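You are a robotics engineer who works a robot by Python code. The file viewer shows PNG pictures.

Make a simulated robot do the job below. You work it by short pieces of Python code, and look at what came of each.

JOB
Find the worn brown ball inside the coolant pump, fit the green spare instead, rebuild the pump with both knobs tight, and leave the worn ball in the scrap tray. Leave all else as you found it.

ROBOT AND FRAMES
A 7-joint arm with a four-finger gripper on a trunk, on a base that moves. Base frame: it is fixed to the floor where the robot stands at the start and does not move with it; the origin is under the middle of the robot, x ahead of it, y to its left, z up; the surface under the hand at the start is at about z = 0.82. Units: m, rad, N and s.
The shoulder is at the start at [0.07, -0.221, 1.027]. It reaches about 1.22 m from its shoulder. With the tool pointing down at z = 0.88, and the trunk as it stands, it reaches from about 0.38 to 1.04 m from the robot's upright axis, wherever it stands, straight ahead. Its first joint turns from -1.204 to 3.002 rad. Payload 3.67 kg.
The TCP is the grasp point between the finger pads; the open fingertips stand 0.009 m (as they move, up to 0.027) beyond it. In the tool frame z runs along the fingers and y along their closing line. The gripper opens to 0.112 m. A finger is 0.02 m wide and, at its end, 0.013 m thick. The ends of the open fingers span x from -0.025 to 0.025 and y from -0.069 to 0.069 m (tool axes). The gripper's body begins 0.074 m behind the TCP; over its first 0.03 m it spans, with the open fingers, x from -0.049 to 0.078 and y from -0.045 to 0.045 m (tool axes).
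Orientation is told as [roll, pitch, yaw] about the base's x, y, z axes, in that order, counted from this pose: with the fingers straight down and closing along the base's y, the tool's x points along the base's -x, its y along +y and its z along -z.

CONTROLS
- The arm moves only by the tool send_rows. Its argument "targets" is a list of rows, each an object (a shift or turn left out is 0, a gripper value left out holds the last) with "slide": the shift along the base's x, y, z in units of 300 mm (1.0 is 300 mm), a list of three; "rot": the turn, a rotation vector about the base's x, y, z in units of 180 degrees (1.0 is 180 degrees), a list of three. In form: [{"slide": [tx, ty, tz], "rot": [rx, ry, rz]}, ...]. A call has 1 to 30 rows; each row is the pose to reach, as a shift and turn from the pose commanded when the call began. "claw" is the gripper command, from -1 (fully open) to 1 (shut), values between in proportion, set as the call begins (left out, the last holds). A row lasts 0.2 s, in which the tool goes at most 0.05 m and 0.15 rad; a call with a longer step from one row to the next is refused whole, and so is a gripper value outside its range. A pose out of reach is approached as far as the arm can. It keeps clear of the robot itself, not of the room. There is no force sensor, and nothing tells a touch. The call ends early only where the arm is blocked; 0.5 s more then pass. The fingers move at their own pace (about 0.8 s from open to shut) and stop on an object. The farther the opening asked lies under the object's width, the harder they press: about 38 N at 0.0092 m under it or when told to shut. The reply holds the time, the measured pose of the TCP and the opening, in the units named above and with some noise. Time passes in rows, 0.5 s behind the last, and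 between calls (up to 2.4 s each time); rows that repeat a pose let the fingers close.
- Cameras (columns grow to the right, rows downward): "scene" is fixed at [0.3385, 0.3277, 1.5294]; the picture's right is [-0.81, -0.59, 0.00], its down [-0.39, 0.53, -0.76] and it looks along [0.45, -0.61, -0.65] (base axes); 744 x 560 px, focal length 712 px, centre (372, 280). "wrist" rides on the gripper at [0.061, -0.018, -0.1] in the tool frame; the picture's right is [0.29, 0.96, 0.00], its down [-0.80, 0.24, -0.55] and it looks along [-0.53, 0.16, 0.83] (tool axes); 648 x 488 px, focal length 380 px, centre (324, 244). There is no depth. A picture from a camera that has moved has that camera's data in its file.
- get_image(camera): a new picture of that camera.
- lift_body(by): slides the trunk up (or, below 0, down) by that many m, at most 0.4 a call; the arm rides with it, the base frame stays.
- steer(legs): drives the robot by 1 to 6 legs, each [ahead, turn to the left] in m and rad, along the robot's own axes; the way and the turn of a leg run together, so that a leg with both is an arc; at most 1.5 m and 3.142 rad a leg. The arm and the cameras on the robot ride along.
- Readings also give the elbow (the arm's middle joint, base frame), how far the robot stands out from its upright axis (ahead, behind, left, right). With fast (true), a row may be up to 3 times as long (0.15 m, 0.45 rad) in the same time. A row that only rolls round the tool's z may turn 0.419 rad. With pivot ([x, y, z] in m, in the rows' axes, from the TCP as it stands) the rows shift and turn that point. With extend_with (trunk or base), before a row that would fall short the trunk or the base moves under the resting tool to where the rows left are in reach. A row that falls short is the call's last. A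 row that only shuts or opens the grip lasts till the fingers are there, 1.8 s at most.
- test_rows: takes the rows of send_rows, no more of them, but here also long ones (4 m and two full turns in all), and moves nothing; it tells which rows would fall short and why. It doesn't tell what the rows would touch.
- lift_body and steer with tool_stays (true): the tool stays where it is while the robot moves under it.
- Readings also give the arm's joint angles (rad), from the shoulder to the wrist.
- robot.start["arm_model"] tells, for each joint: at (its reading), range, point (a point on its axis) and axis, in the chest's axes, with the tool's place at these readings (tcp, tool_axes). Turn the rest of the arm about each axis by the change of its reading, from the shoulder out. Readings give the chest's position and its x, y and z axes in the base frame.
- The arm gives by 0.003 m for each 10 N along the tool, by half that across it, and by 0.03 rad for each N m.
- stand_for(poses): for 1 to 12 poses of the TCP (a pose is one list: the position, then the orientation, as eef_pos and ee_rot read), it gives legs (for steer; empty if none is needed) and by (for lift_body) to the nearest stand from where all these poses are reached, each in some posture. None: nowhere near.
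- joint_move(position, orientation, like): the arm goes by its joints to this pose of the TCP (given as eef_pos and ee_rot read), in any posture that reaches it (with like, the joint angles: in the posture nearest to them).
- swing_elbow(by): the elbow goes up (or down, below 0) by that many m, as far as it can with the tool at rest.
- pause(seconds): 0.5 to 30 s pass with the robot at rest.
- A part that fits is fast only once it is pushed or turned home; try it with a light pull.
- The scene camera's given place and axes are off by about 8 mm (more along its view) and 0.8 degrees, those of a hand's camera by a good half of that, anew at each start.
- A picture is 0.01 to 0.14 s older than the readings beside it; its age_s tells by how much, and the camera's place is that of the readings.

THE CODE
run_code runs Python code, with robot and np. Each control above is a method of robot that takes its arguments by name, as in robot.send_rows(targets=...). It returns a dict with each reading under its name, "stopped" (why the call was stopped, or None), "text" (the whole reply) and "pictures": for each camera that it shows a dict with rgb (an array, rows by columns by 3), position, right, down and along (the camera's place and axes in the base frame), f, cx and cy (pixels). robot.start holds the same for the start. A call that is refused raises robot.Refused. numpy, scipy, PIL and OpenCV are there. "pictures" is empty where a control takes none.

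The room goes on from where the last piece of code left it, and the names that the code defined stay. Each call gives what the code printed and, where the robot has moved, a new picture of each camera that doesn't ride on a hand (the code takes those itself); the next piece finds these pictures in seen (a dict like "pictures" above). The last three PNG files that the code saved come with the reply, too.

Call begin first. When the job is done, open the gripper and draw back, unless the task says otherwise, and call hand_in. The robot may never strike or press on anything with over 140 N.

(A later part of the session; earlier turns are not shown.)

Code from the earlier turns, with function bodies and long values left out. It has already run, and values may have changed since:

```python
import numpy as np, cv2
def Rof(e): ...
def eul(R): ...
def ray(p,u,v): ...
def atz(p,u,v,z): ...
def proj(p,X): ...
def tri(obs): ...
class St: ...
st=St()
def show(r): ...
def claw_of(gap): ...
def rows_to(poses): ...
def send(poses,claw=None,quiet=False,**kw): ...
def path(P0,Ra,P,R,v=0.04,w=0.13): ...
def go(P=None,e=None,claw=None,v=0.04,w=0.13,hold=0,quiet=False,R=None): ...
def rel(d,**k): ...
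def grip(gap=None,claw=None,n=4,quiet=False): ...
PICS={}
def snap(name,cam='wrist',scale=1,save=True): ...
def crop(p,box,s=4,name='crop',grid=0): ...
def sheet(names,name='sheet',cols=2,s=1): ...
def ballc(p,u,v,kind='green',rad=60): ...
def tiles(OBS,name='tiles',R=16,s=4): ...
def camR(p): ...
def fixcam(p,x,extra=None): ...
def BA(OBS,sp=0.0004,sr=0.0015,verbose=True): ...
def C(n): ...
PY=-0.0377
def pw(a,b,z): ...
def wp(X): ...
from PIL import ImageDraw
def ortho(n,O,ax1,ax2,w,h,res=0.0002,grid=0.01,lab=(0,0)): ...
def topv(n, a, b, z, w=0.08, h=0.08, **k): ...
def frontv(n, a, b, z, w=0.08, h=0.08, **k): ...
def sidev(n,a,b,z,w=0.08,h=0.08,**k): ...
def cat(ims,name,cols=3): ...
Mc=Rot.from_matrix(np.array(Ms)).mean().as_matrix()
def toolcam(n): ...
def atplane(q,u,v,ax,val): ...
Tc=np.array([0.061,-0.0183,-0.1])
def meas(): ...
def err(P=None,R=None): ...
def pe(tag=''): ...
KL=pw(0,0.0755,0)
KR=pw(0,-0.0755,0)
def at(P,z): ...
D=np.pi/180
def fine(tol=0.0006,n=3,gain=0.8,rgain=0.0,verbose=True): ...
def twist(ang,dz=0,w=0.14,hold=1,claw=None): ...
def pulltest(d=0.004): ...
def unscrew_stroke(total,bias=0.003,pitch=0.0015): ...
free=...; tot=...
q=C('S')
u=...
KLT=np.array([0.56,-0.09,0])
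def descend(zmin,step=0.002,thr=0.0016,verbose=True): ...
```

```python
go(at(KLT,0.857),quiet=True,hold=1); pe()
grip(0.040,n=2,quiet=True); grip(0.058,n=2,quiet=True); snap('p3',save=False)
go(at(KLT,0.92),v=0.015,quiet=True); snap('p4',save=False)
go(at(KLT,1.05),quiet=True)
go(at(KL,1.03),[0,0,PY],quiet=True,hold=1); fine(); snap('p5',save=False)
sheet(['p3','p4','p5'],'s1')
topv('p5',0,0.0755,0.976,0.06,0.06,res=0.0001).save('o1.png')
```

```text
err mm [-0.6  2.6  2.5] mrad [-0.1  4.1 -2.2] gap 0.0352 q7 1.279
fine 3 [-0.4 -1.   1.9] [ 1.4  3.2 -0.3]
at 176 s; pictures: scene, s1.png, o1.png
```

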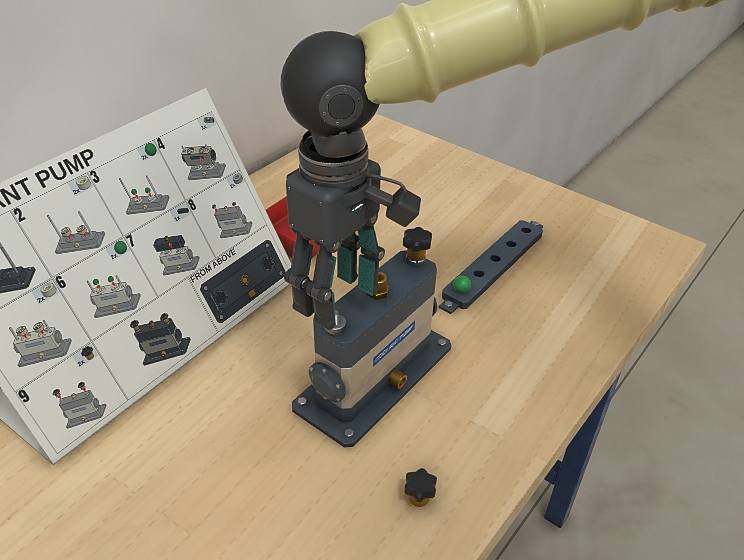

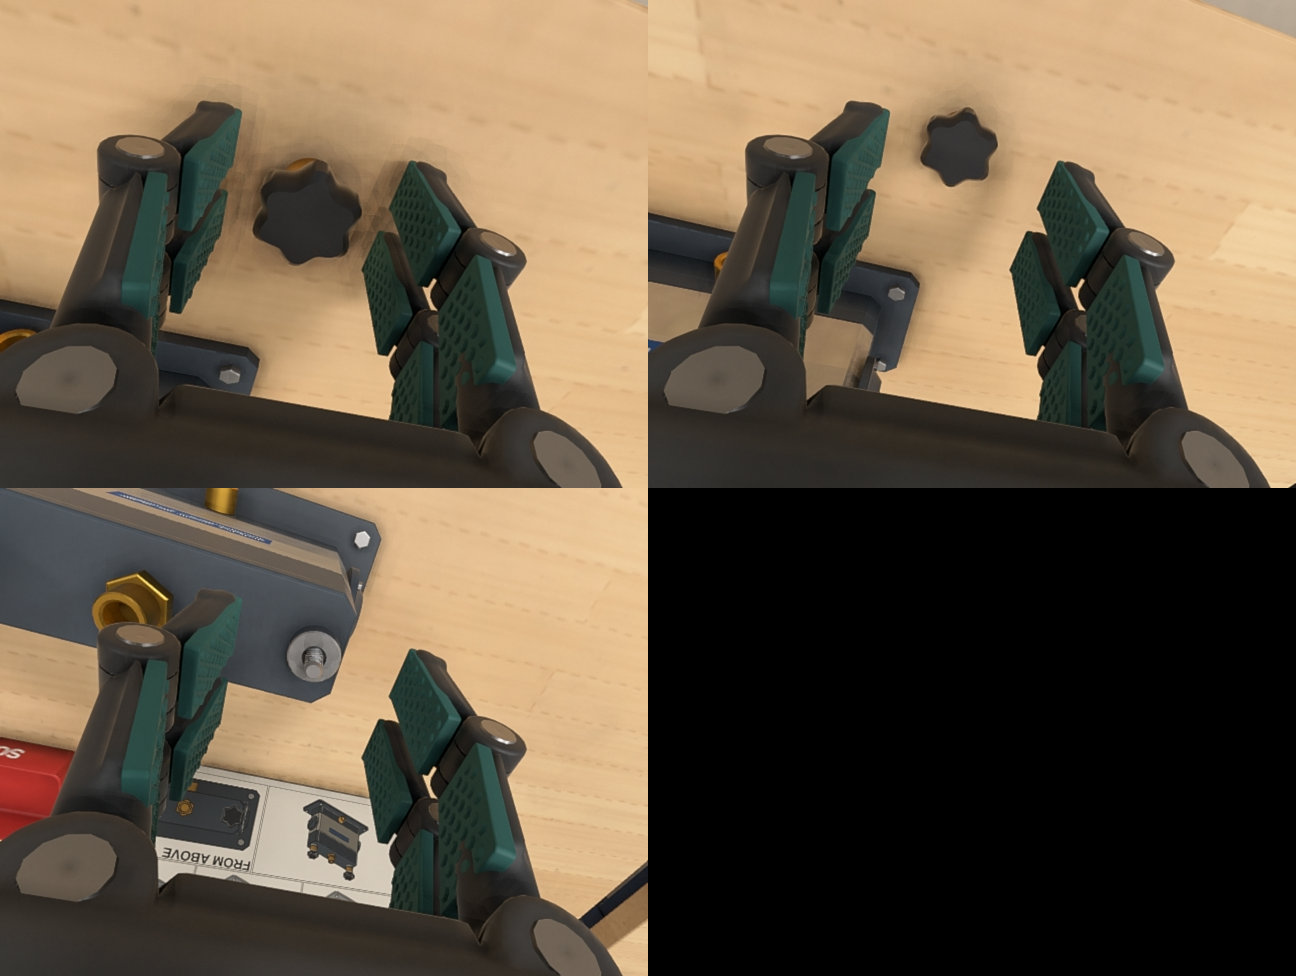

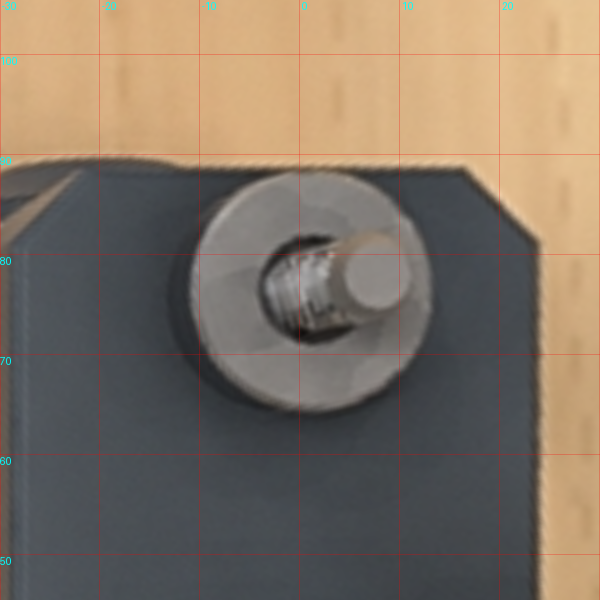

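```python
from scipy.ndimage import map_coordinates, gaussian_filter
from scipy.optimize import minimize
def projN(q,X):
    d=X-q['position']; z=d@q['along']; return q['cx']+q['f']*(d@q['right'])/z, q['cy']+q['f']*(d@q['down'])/z
def tcp_of(n):
    p=PICS[n] if isinstance(n,str) else n; Rt=camR(p)@Mc.T; return np.array(p['position'])-Rt@Tc,Rt
def fitcircle(n,c,r,search=0.004,arc=(0,360),dr=0.0004,fitr=False,sign=0):
    q=C(n); im=gaussian_filter(q['rgb'].astype(float),(0.6,0.6,0))
    th=np.radians(np.linspace(arc[0],arc[1],120,endpoint=False)); U=np.c_[np.cos(th),np.sin(th),0*th]
    def samp(X):
        u,v=projN(q,X); return np.stack([map_coordinates(im[...,k],[v,u],order=1,mode='nearest') for k in range(3)],-1)
    def sc(x):
        cc=np.array(c)+[x[0],x[1],0]; rr=r+(x[2] if len(x)>2 else 0)
        d=samp(cc+U*(rr-dr))-samp(cc+U*(rr+dr))
        s=np.linalg.norm(d,axis=1) if sign==0 else np.maximum(sign*d.mean(1),0)
        return -np.mean(np.sqrt(s+1))
    g=np.arange(-search,search+1e-9,0.0005); best=min(((sc([a,b]),a,b) for a in g for b in g))
    x0=np.array(list(best[1:])+([0] if fitr else []))*1000
    s=minimize(lambda x:sc(x/1000),x0,method='Nelder-Mead',options=dict(xatol=0.01,fatol=1e-4,initial_simplex=np.vstack([x0,x0+0.3*np.eye(len(x0))])))
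    x=s.x/1000
    return np.array(c)+[x[0],x[1],0],(r+x[2] if fitr else r),-s.fun
def circview(n,c,r,w=0.06,res=0.00015,extra=()):
    im=ortho(n,c,[1,0,0],[0,1,0],w,w,res=res,grid=0); d=ImageDraw.Draw(im); W=im.width
    for th in np.arange(0,360,15):
        x=W/2+r/res*np.cos(th*D);y=W/2+r/res*np.sin(th*D); d.ellipse([x-1,y-1,x+1,y+1],fill='red')
    d.line([(W/2-5,W/2),(W/2+5,W/2)],fill='red');d.line([(W/2,W/2-5),(W/2,W/2+5)],fill='red')
    for X in extra:
        x=W/2+(X[0]-c[0])/res;y=W/2-(X[1]-c[1])/res; d.line([(x-5,y-5),(x+5,y+5)],fill='cyan');d.line([(x-5,y+5),(x+5,y-5)],fill='cyan')
    return im
def servo_circle(c,r,n=4,tol=0.0005,off=(0,0,0),name='sv',**k):
    c=np.array(c,float)
    for i in range(n+1):
        snap(name,save=False); cc,rr,s=fitcircle(name,c,r,**k); P,Rt=tcp_of(name)
        tgt=P+Rt@np.array(off); d=cc-tgt; d[2]=0
        print(' servo',i,'off mm',np.round(d[:2]*1000,2),'c',cc,'r %.4f s %.1f'%(rr,s),'z %.4f'%P[2])
        if np.linalg.norm(d)<tol or i==n: break
        P0=st.p.copy(); st.p=st.p-d*0.9; send([(P0,st.R)]*2,quiet=True)
    return cc,rr,P
c,r_,s_=fitcircle('p5',at(KL,0.976),0.012,fitr=True); print(wp(c),r_,s_)
c,r_,s_=fitcircle('k13',at(KL,0.976),0.012,fitr=True); print(wp(c),r_,s_)
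print(tri([(C('p5'),313.5,183),(C('k13'),311.5,148.5),(C('k13s'),335,312.7)]))
grip(0.042,n=1,quiet=True)
go(at(KL,1.005),v=0.01,quiet=True,hold=1)
cc,rr,P=servo_circle(at(KL,0.976),0.012,fitr=True)
circview('sv',cc,rr,extra=[P]).save('o1.png'); snap('p6',scale=2)
```

```text
[0.0011 0.0766 0.976 ] 0.01206525618127766 8.912183709008746
[0.001  0.0768 0.976 ] 0.01183641605108625 8.482351214684858
(array([ 0.7088, -0.1275,  0.9898]), [[0.0, -1.9], [-0.1, -1.3], [-1.1, -0.6]])
 servo 0 off mm [1.75 1.78] c [ 0.7096 -0.1279  0.976 ] r 0.0120 s 8.9 z 1.0071
 servo 1 off mm [-0.73  0.11] c [ 0.7088 -0.1269  0.976 ] r 0.0119 s 9.4 z 1.0056
 servo 2 off mm [1.24 0.44] c [ 0.7074 -0.1281  0.976 ] r 0.0120 s 9.1 z 1.0073
 servo 3 off mm [-0.74 -0.44] c [ 0.7088 -0.1282  0.976 ] r 0.0121 s 8.6 z 1.0075
 servo 4 off mm [0.55 0.46] c [ 0.7081 -0.1275  0.976 ] r 0.0120 s 9.4 z 1.0066
at 180 s; pictures: scene, o1.png, p6.png
```

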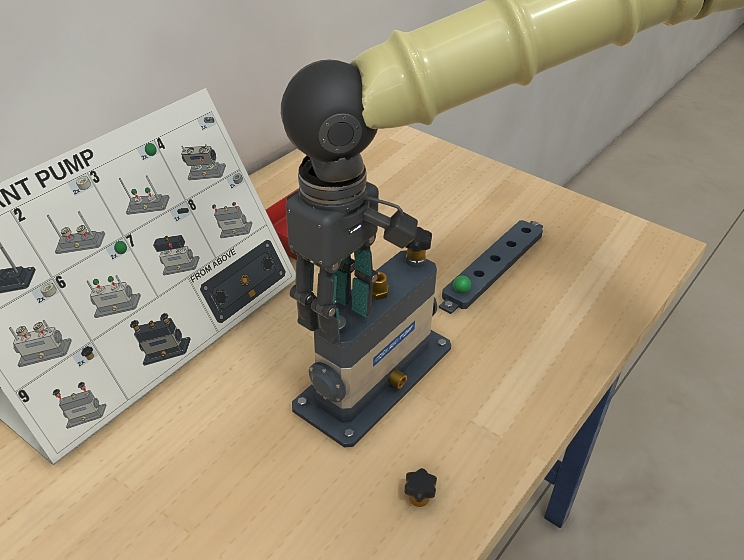

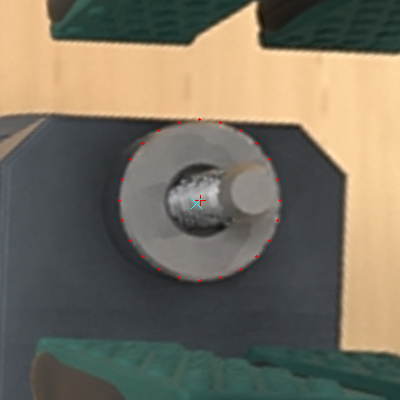

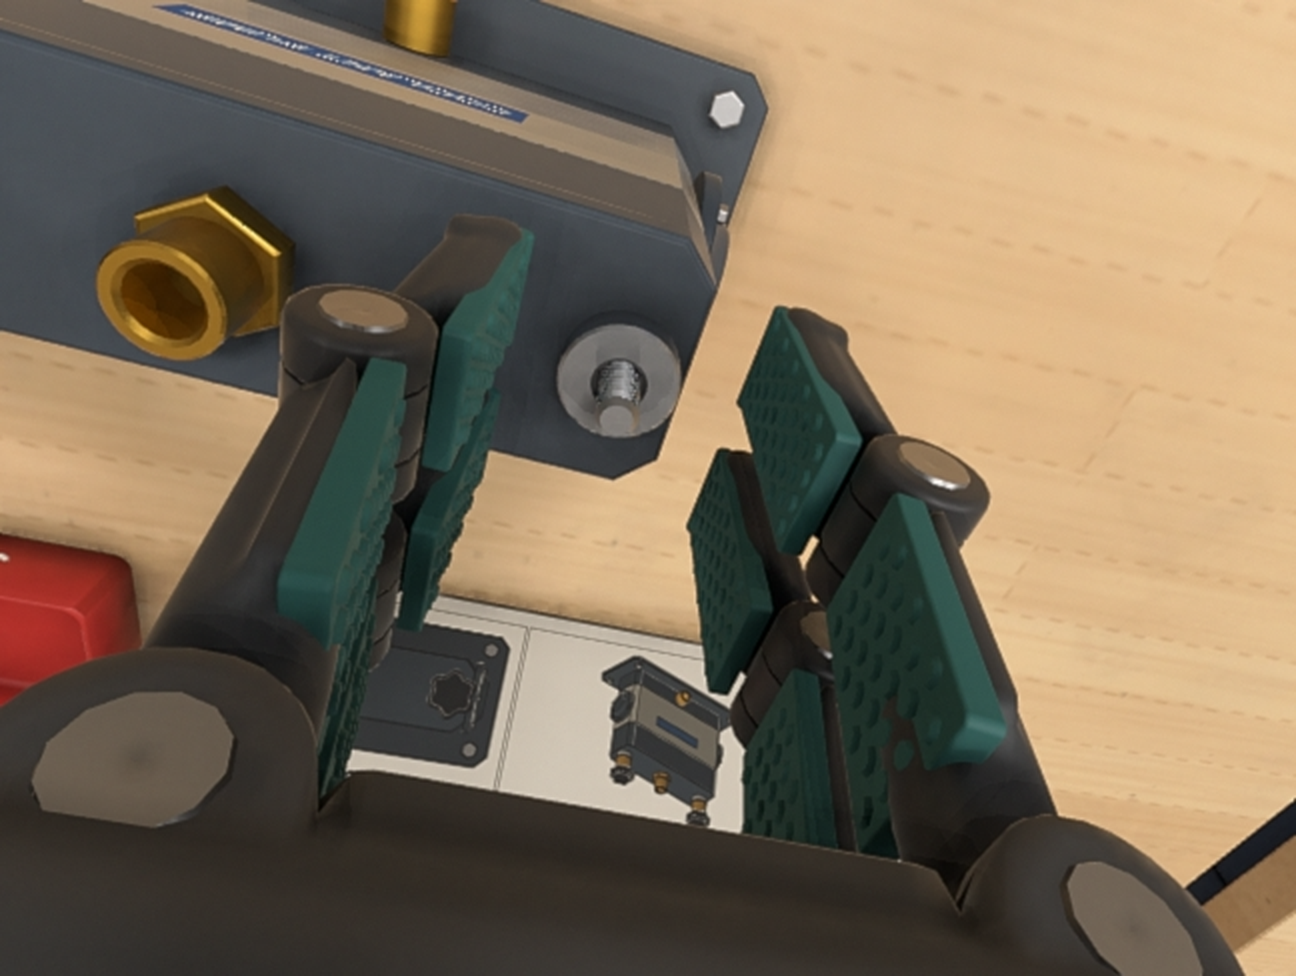

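```python
def descend(zmin,step=0.0015,thr=0.0028,verbose=True):
    log=[]; es=[err()[0][2]]
    while st.p[2]>zmin+1e-6:
        rel([0,0,-min(step,st.p[2]-zmin)],quiet=True); a,b=err(); log.append((float(round(st.p[2],4)),float(round((st.p[2]+a[2]),4)),st.last['eef_pos'][2]))
        if a[2]-np.median(es[:4])>thr or st.last['stopped']: break
        es.append(a[2])
    if verbose: print(log)
    return st.p[2]+a[2]
descend(0.985); snap('p7',scale=2); pe()
```

```text
[(1.0035, 1.0053, 1.0045), (1.002, 1.0038, 1.0032), (1.0005, 1.0024, 1.0022), (0.999, 1.0002, 1.0008), (0.9975, 1.0, 1.0), (0.996, 0.9984, 0.9972), (0.9945, 0.9958, 0.9971), (0.993, 0.9939, 0.9949), (0.9915, 0.9942, 0.9936), (0.99, 0.9921, 0.9933), (0.9885, 0.9928, 0.9932), (0.987, 0.9928, 0.9931)]
 err mm [0.4 1.4 5.8] mrad [-4.9  0.3 -2. ] gap 0.0423 q7 0.923
at 185 s; pictures: scene, p7.png
```

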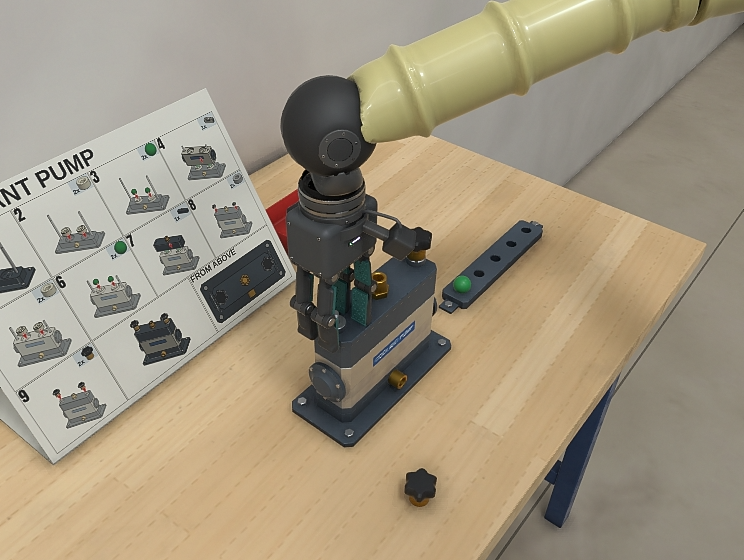

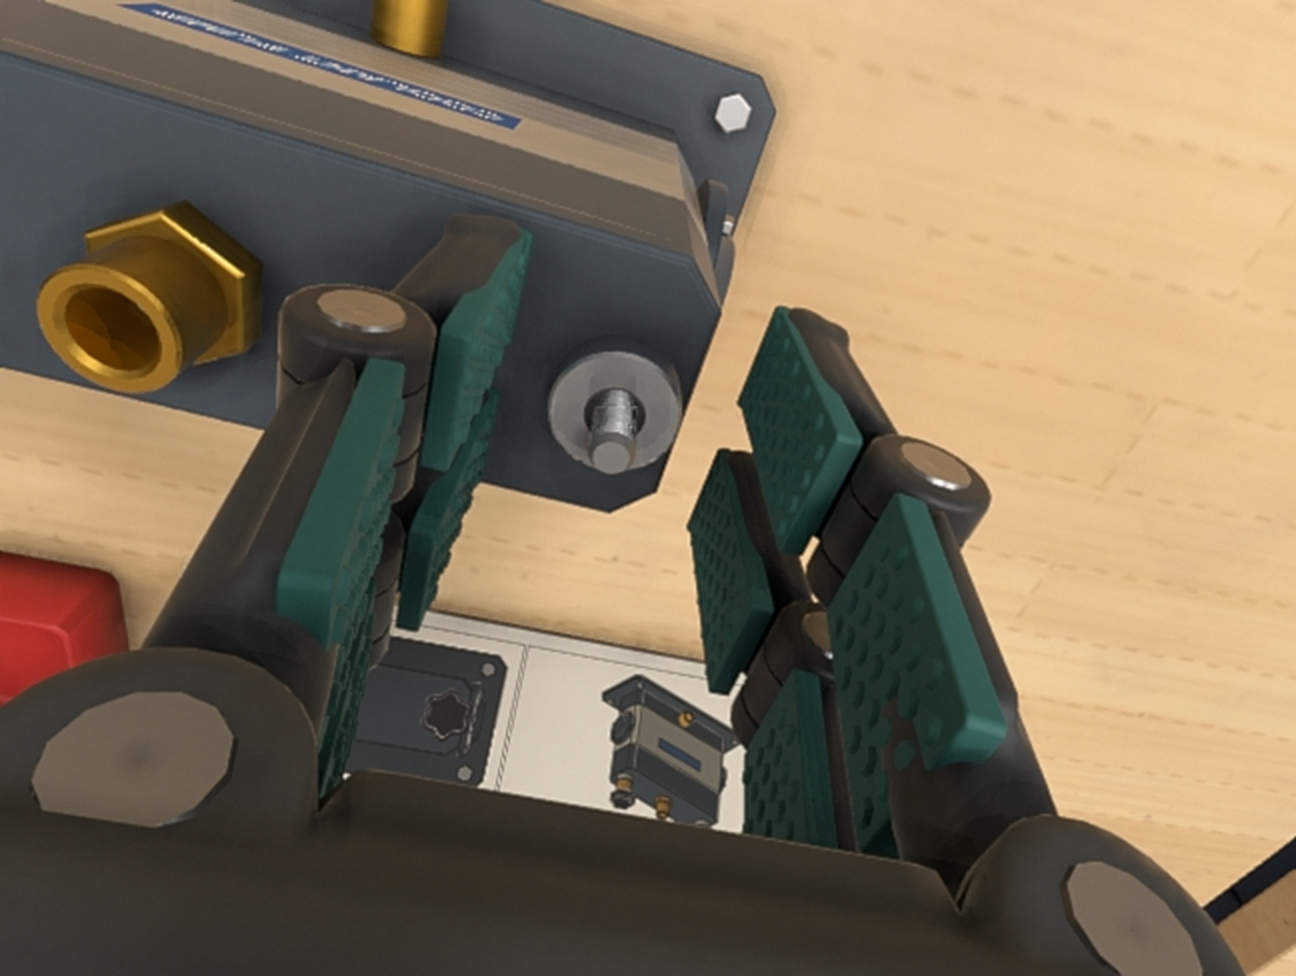

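```python
go(at(st.p,0.9935),quiet=True,hold=1); pe()
grip(0.028,n=2,quiet=True); grip(0.015,n=3); pe(); snap('p8',save=False)
rel([0,0,0.008],v=0.003,quiet=True); pe(); snap('p9',save=False)
rel([0,0,0.03],v=0.006,quiet=True); pe(); snap('p10',save=False)
sheet(['p8','p9','p10'],'s1')
```

```text
err mm [1.  1.4 0.7] mrad [ 0.7  3.7 -1.3] gap 0.042 q7 0.923
t 187.6 pos [0.7094, -0.1262, 0.996] rot [-0.001, 0.004, -0.038] gap 0.0216 stop None q [2.416, 0.536, 0.812, 1.817, -0.906, -1.236, 0.923]
 err mm [0.8 0.9 1. ] mrad [ 0.7  4.2 -1.4] gap 0.0216 q7 0.923
 err mm [-0.2  1.5  1.6] mrad [-0.3  4.9 -0.8] gap 0.0216 q7 0.916
 err mm [-0.5  1.7  0.7] mrad [1.7 5.3 0.7] gap 0.0216 q7 0.901
at 190 s; pictures: scene, s1.png
```

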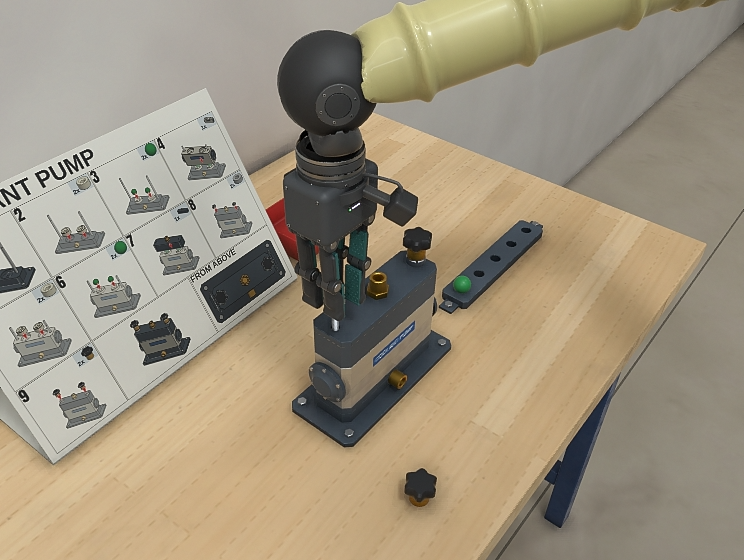

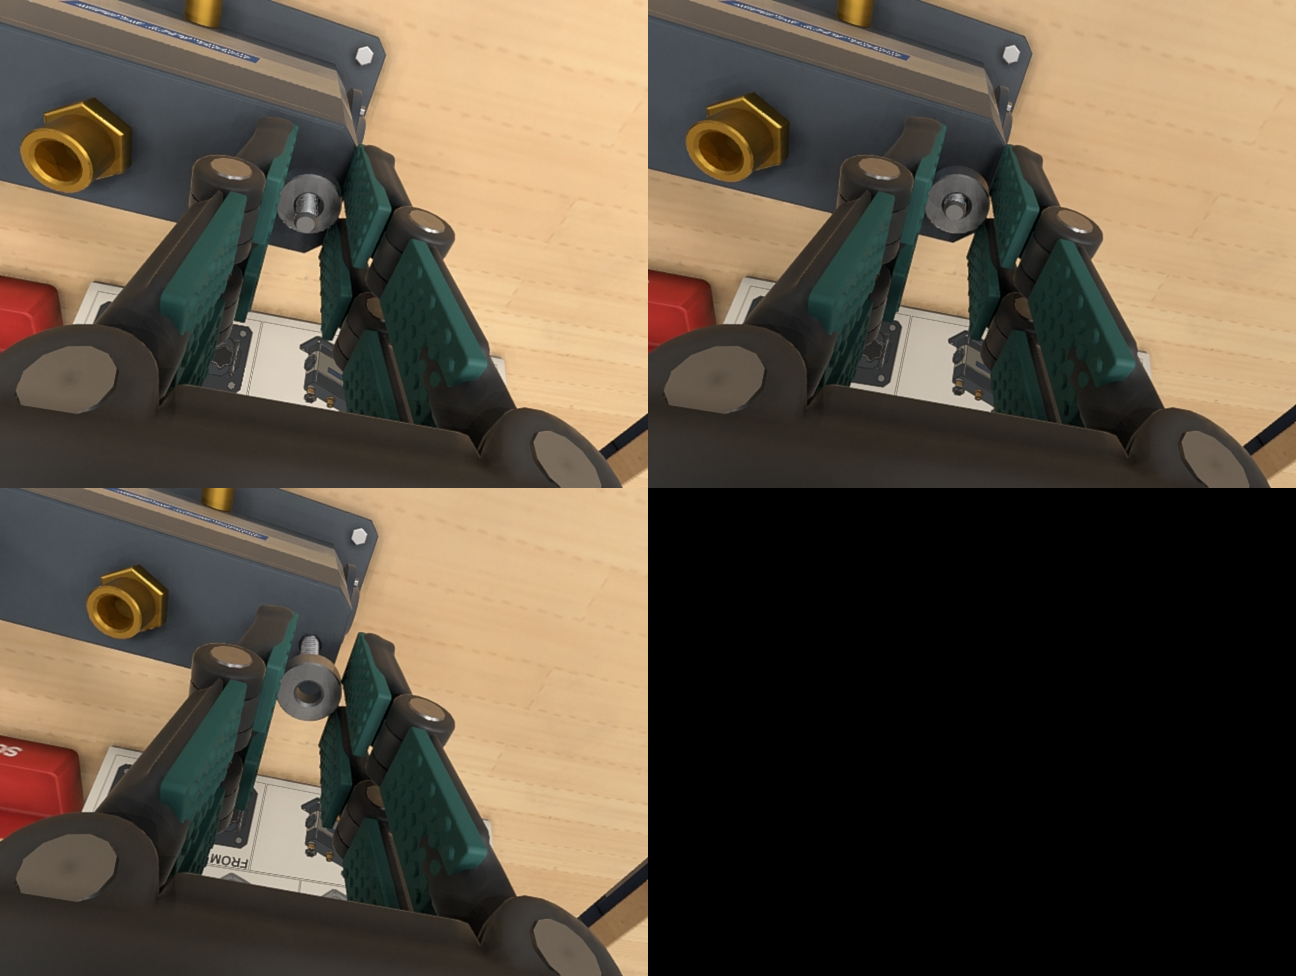

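```python
SLT=np.array([0.56,-0.18,0])
go(at(SLT,1.035),quiet=True); go(at(SLT,0.875),quiet=True); go(at(SLT,0.858),v=0.008,quiet=True,hold=1); pe()
zc=descend(0.840,thr=0.002); snap('p11',save=False); print(zc)
```

```text
err mm [-0.6  0.6  1.6] mrad [ 1.4  3.8 -1.1] gap 0.0216 q7 1.169
[(0.8565, 0.8582, 0.8579), (0.855, 0.8574, 0.8568), (0.8535, 0.8551, 0.8556), (0.852, 0.8529, 0.8536), (0.8505, 0.8528, 0.8517), (0.849, 0.8514, 0.8516), (0.8475, 0.8505, 0.8494), (0.846, 0.8481, 0.8484), (0.8445, 0.848, 0.8484), (0.843, 0.8481, 0.8484)]
0.8480533588610054
at 198 s; pictures: scene
```

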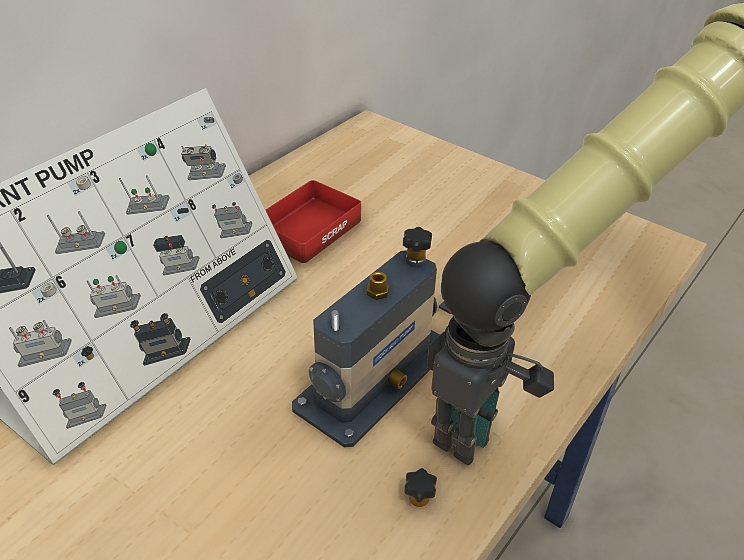

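```python
go(at(SLT,0.8468),quiet=True,hold=1); pe()
grip(0.027,n=2,quiet=True); grip(0.04,n=2,quiet=True); snap('p12',save=False)
go(at(SLT,0.88),v=0.012,quiet=True); snap('p13',save=False)
go(at(SLT,1.06),quiet=True,claw=claw_of(0.058))
go(at(KR,1.06),[0,0,PY-120*D],quiet=True,w=0.14)
go(at(KR,1.04),quiet=True,hold=1); fine(n=2); snap('p14',save=False); print(st.last['joint angles'])
sheet(['p11','p12','p13','p14'],'s1')
topv('p14',0,-0.0755,1.008,0.06,0.06,res=0.0001).save('o1.png')
```

```text
err mm [-0.   1.   1.9] mrad [ 2.1  4.  -0.7] gap 0.0216 q7 1.18
fine 2 [-0.7  0.6  1.4] [ 2.3 -4.1 -3.9]
[2.738, 0.457, 0.304, 1.808, -0.595, -1.11, 2.553]
at 209 s; pictures: scene, s1.png, o1.png
```

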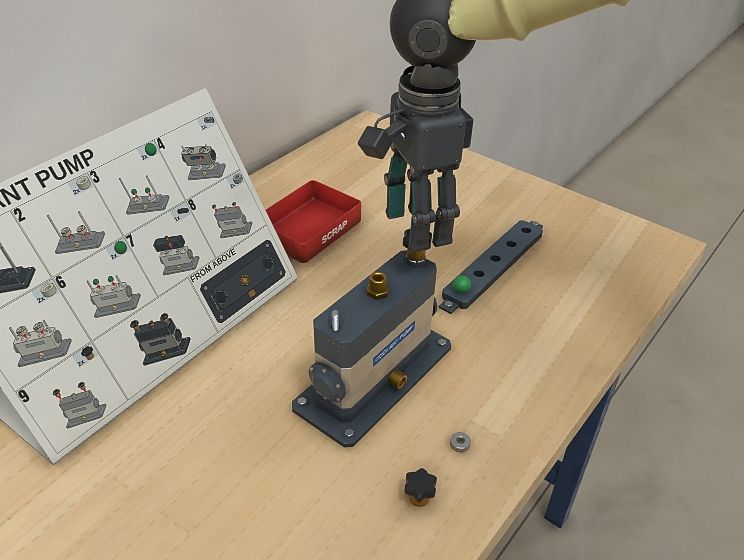

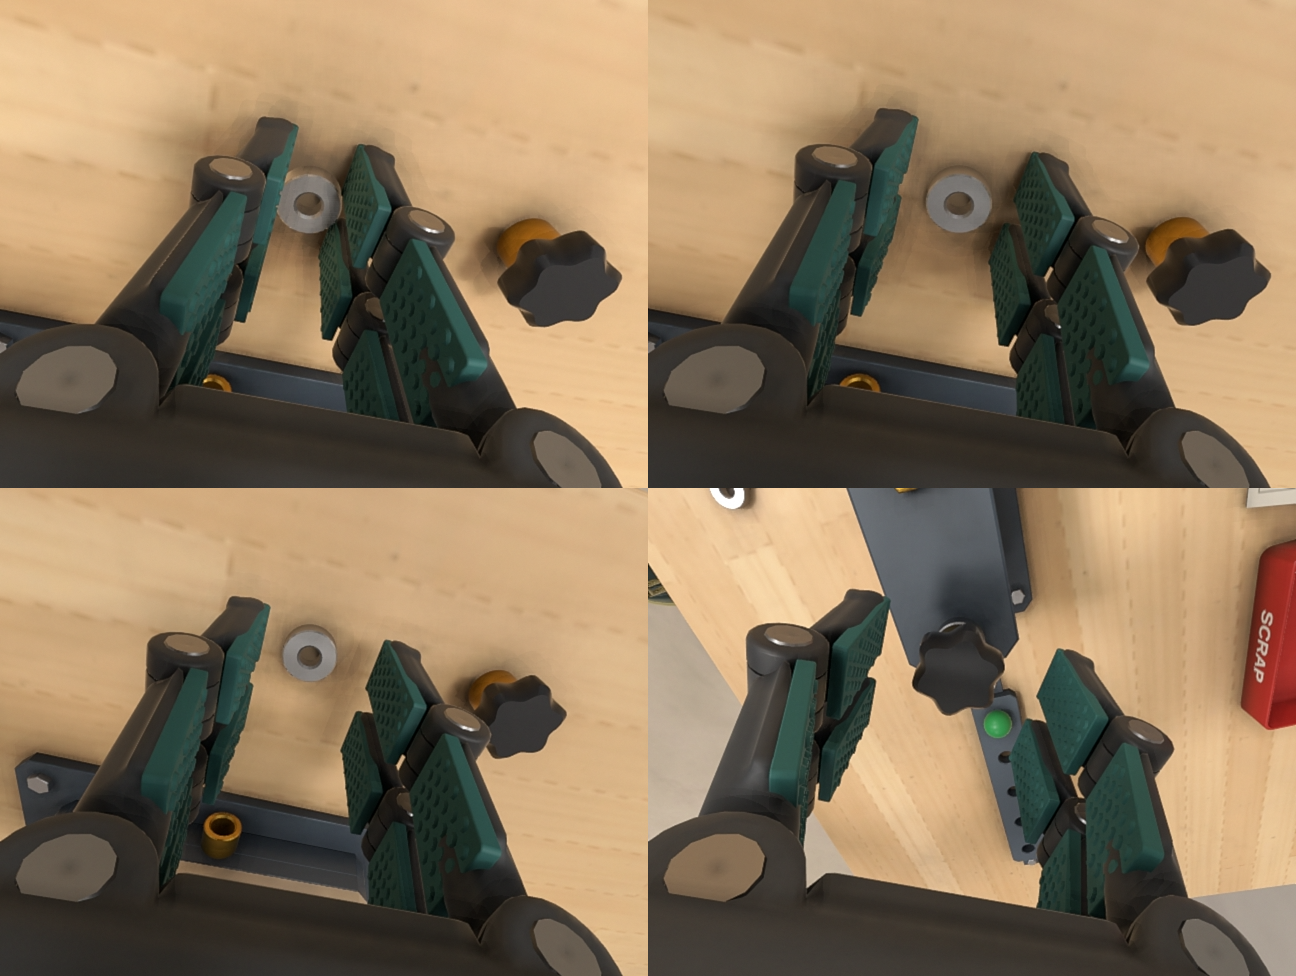

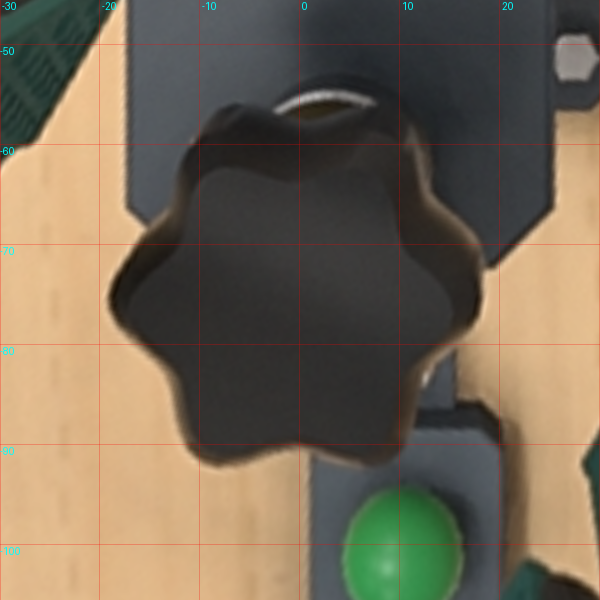

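```python
go(at(KR,1.009),v=0.012,quiet=True,hold=1); fine(n=1); snap('r0',save=False)
grip(claw=1,n=3); pe('gripped'); snap('r1',save=False)
for k in range(10):
    twist(1.5*D,hold=0); pe(str(1.5*(k+1)))
twist(45*D); pe('60'); snap('r2',save=False)
twist(240*D,dz=0.00125,w=0.18); pe('300'); snap('r3',save=False)
grip(0.055,n=2,quiet=True); twist(-300*D,w=0.3); fine(n=1)
tot=300
sheet(['r0','r1','r2','r3'],'s1')
```

```text
fine 1 [ 2.7  0.2 -0.1] [ 2.6 -1.7 -2.2]
t 211.7 pos [0.7022, -0.2772, 1.009] rot [0.001, 0.005, -2.135] gap 0.0352 stop None q [2.705, 0.456, 0.293, 1.834, -0.613, -1.054, 2.566]
gripped err mm [1.8 0.9 1. ] mrad [ 3.3 -2.2 -2.1] gap 0.0352 q7 2.566
1.5 err mm [ 0.4  1.3 -0.1] mrad [ 1.7 -3.2 -9.2] gap 0.0352 q7 2.548
3.0 err mm [0.2 1.3 0.1] mrad [  4.3  -1.  -14.2] gap 0.0352 q7 2.531
4.5 err mm [0.5 1.  0.2] mrad [ 3.6 -2.1 -8.5] gap 0.0352 q7 2.512
6.0 err mm [-0.3  1.5  0.2] mrad [  3.2  -1.5 -14.8] gap 0.0352 q7 2.494
7.5 err mm [0.9 1.6 0. ] mrad [  4.1  -3.1 -12.3] gap 0.0352 q7 2.468
9.0 err mm [0.5 0.7 0.1] mrad [  4.8  -1.3 -12.5] gap 0.0352 q7 2.447
10.5 err mm [0.2 0.9 0.6] mrad [  1.4  -2.3 -11.7] gap 0.0352 q7 2.424
12.0 err mm [0.6 0.5 1. ] mrad [  3.9  -0.8 -13.4] gap 0.0352 q7 2.405
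13.5 err mm [-0.8  1.6  0.7] mrad [  3.8  -1.2 -10.4] gap 0.0352 q7 2.386
15.0 err mm [0.1 1.1 0. ] mrad [  4.5  -1.3 -13.7] gap 0.0352 q7 2.365
60 err mm [-0.7  1.4  0.7] mrad [ 4.1  0.2 -7.2] gap 0.0352 q7 1.696
300 err mm [ 0.3 -2.1 -0.6] mrad [ 0.6 -6.5 -1.1] gap 0.0352 q7 -2.274
fine 1 [ 2.2 -1.4  1. ] [ 3.  -1.6 -2.8]
at 228 s; pictures: scene, s1.png
```

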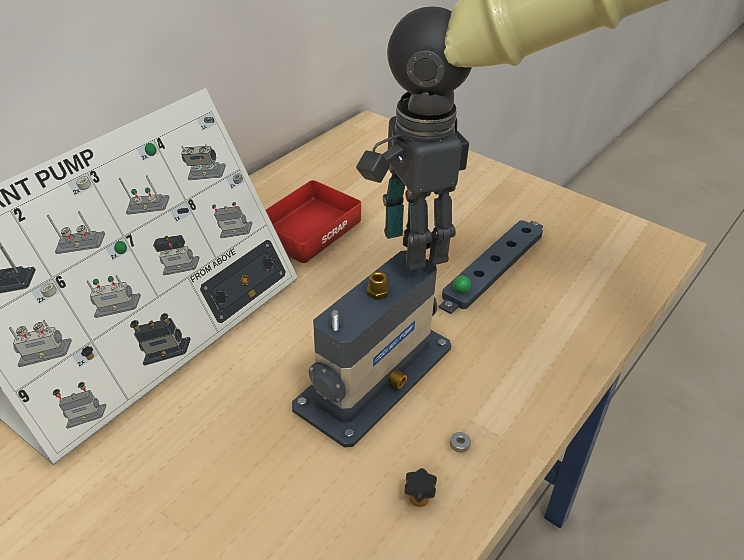

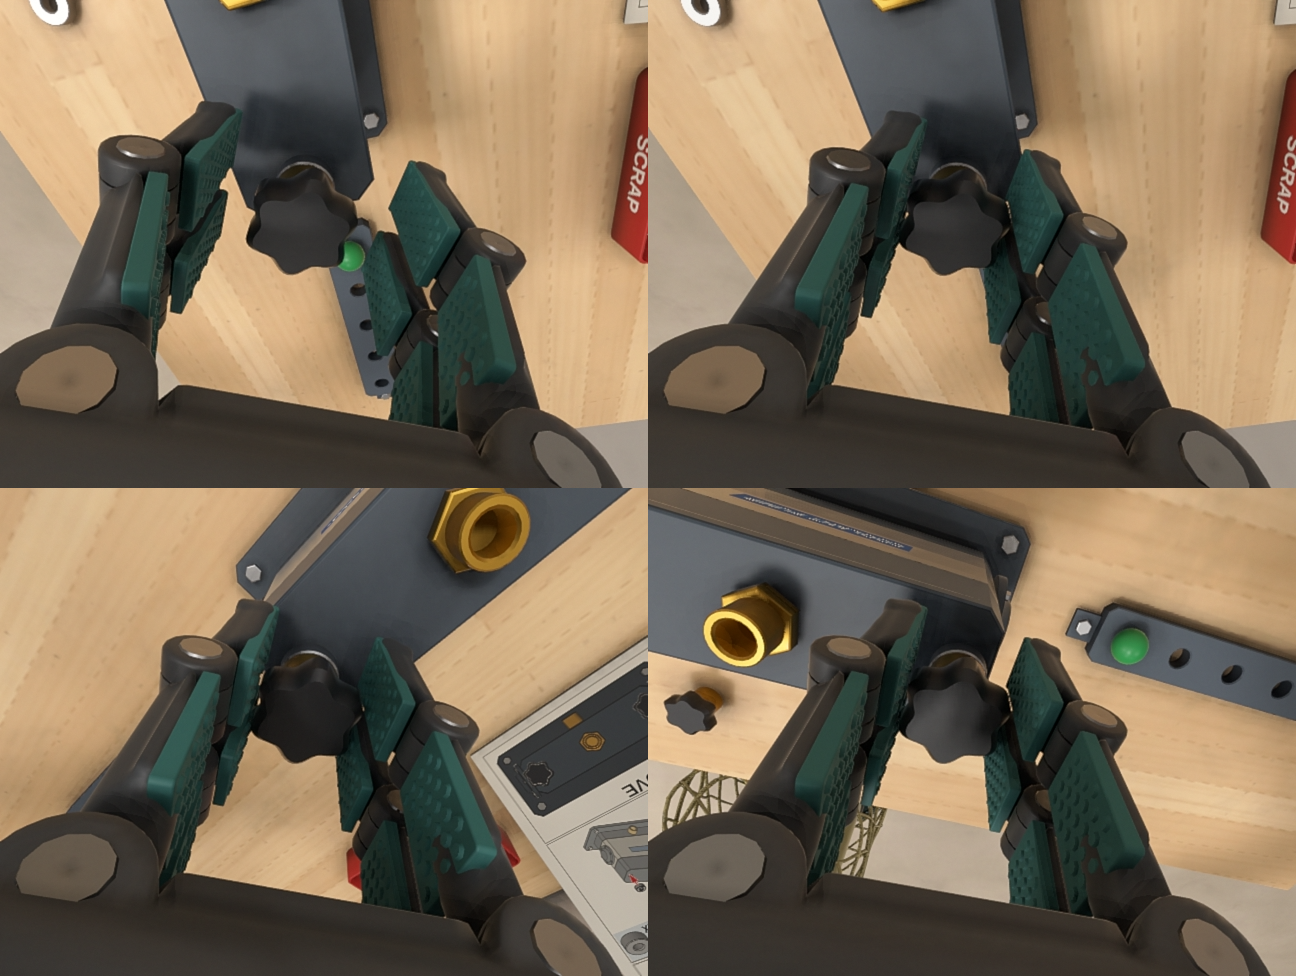

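```python
for s_ in range(5):
    tot,free=unscrew_stroke(tot)
    if free is not False: break
print(free); snap('r4',scale=2)
```

```text
600 z0 1.0108 0.0352 [1.4, 0.7, 0.5, 0.0, 1.7] pull 1.7 [ 0.9 -0.6 -4. ] [ 1.6 -4.2 -3.2]
900 z0 1.0118 0.0353 [0.6, 1.1, 1.8, 1.3, 0.9] pull 1.0 [ 0.  -1.3 -5. ] [-3.4  1.3 -3.6]
1200 z0 1.0129 0.0355 [0.4, 1.4, 1.3, 1.8, 1.5] pull 1.5 [-0.8 -1.4 -4.6] [-1.  -0.4 -1.8]
1500 z0 1.0139 0.0351 [-0.4, -0.1, 0.8, 0.8, 5.3] pull 5.5 [ 0.8 -1.6 -0.8] [ 7.3 -1.1  0.8]
True
at 287 s; pictures: scene, r4.png
```

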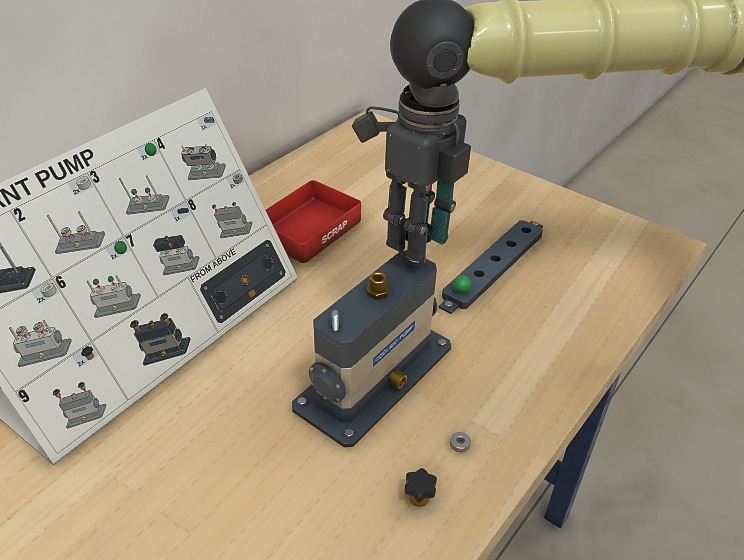

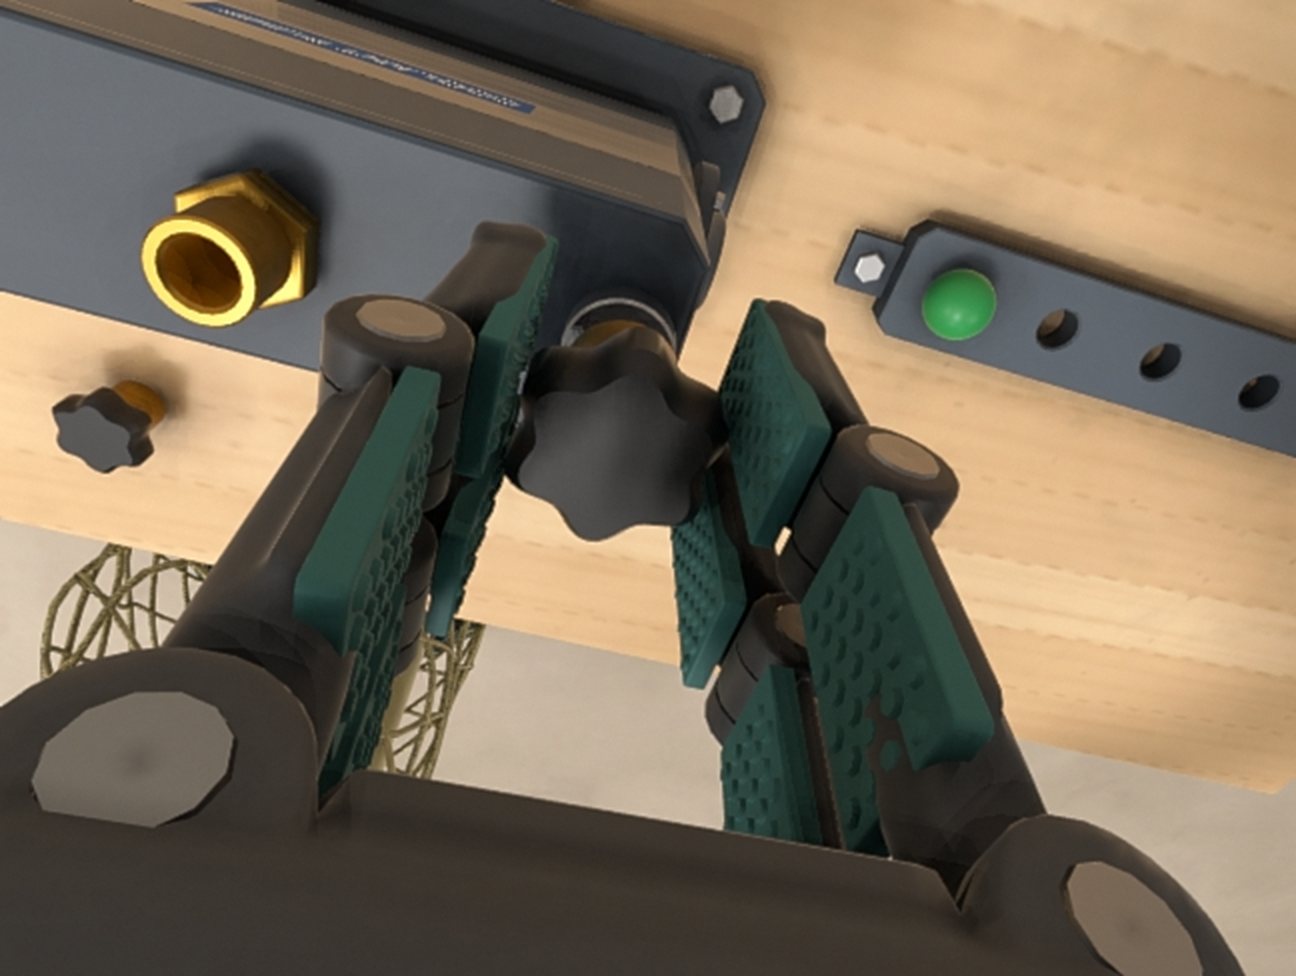

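```python
u=pulltest(0.005)
assert u>0.003
rel([0,0,0.01],v=0.004,quiet=True); pe()
rel([0,0,0.025],v=0.01,quiet=True)
twist(-180*D,w=0.25); snap('r5',save=False)
KRT=np.array([0.56,-0.36,0])
go(at(KRT,1.06),[0,0,PY],quiet=True)
go(at(KRT,0.88),quiet=True); go(at(KRT,0.863),v=0.008,hold=1,quiet=True); fine(n=1)
zc=descend(0.846,thr=0.0022); print(zc); snap('r6',save=False)
sheet(['r5','r6'],'s1')
```

```text
pull: rose 6.1 of 5.0 mm z0 1.0194
 err mm [ 0.  -2.4 -0.7] mrad [ 5.  -4.  -3.7] gap 0.0351 q7 -2.274
fine 0 [-0.5  0.2  0.2] [ 0.1  1.3 -0.1]
[(0.8615, 0.8623, 0.8609), (0.86, 0.8602, 0.8615), (0.8585, 0.8577, 0.8579), (0.857, 0.857, 0.8566), (0.8555, 0.8558, 0.8557), (0.854, 0.8558, 0.8551), (0.8525, 0.8547, 0.8551), (0.851, 0.8548, 0.8551)]
0.8547625121927395
at 303 s; pictures: scene, s1.png
```

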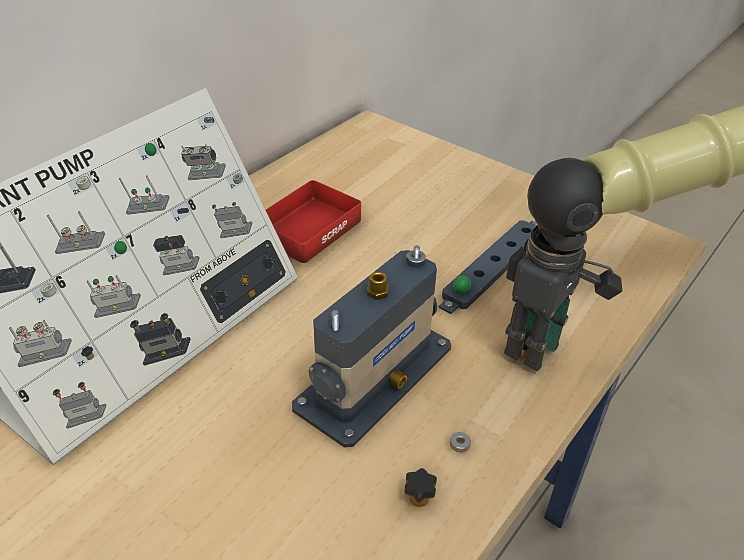

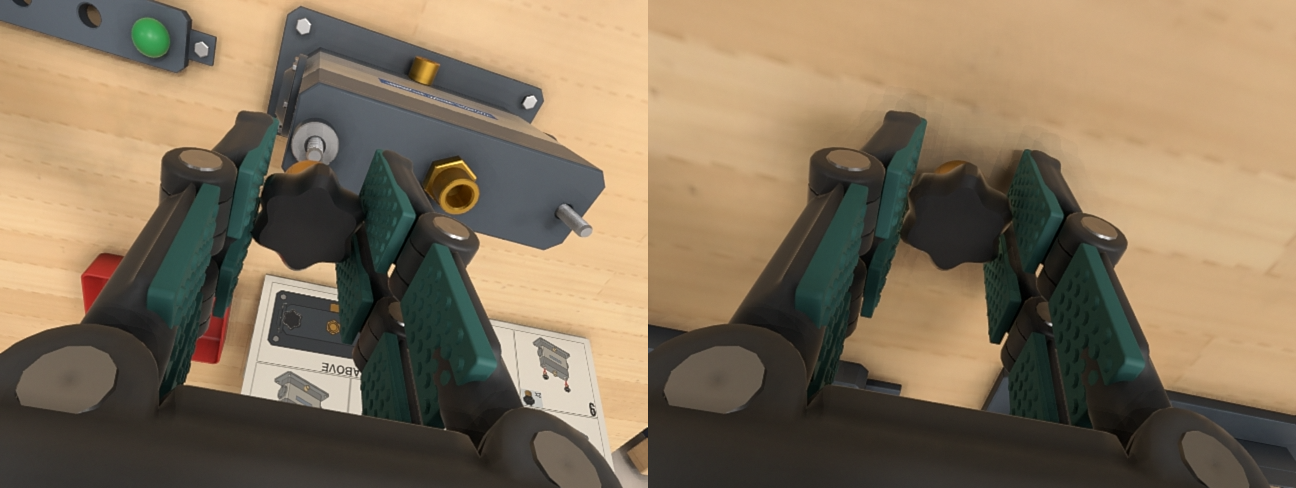

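```python
def servo_circle(c,r,n=3,tol=0.0007,off=(0,0,0),name='sv',gain=0.7,**k):
    c=np.array(c,float)
    for i in range(n+1):
        snap(name,save=False); cc,rr,s=fitcircle(name,c,r,**k); P,Rt=tcp_of(name)
        tgt=P+Rt@np.array(off); d=cc-tgt; d[2]=0
        print(' servo',i,'off mm',np.round(d[:2]*1000,2),'c',cc,'r %.4f s %.1f'%(rr,s),'z %.4f'%P[2])
        if np.linalg.norm(d)<tol or i==n: break
        P0=st.p.copy(); st.p=st.p-d*gain; send([(P0,st.R)]*2,quiet=True)
    return cc,rr,P
go(at(KRT,0.8545),quiet=True,hold=1)
grip(0.040,n=2,quiet=True); grip(0.056,n=2,quiet=True); snap('r7',save=False)
go(at(KRT,0.90),v=0.015,quiet=True); snap('r8',save=False)
go(at(KRT,1.04),quiet=True,claw=claw_of(0.042))
go(at(KR,1.04),quiet=True); go(at(KR,1.005),v=0.012,quiet=True,hold=1); fine(n=1)
cc,rr,P=servo_circle(at(KR,0.976),0.012,fitr=True)
a,b=err(); print(a)
zc=descend(0.985,thr=0.002); print(zc); snap('r9',save=False)
sheet(['r7','r8','sv','r9'],'s1')
```

```text
fine 1 [-1.4  0.   0.7] [ 2.1  2.5 -3.4]
 servo 0 off mm [ 0.74 -0.65] c [ 0.7017 -0.2801  0.976 ] r 0.0120 s 9.0 z 1.0057
 servo 1 off mm [ 0.24 -0.82] c [ 0.7016 -0.2803  0.976 ] r 0.0120 s 9.0 z 1.0062
 servo 2 off mm [-0.69 -0.4 ] c [ 0.7026 -0.28    0.976 ] r 0.0119 s 9.0 z 1.0042
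 servo 3 off mm [-0.72  0.26] c [ 0.7021 -0.2803  0.976 ] r 0.0119 s 9.2 z 1.0054
[ 0.0004 -0.0011  0.0004]
[(1.0035, 1.0039, 1.0042), (1.002, 1.0023, 1.0018), (1.0005, 1.0012, 1.0014), (0.999, 1.0, 0.9999), (0.9975, 0.9966, 0.9982), (0.996, 0.9961, 0.9976), (0.9945, 0.9952, 0.9943), (0.993, 0.9923, 0.9927), (0.9915, 0.9922, 0.9926), (0.99, 0.9936, 0.9925)]
0.9935794768144139
at 320 s; pictures: scene, s1.png
```

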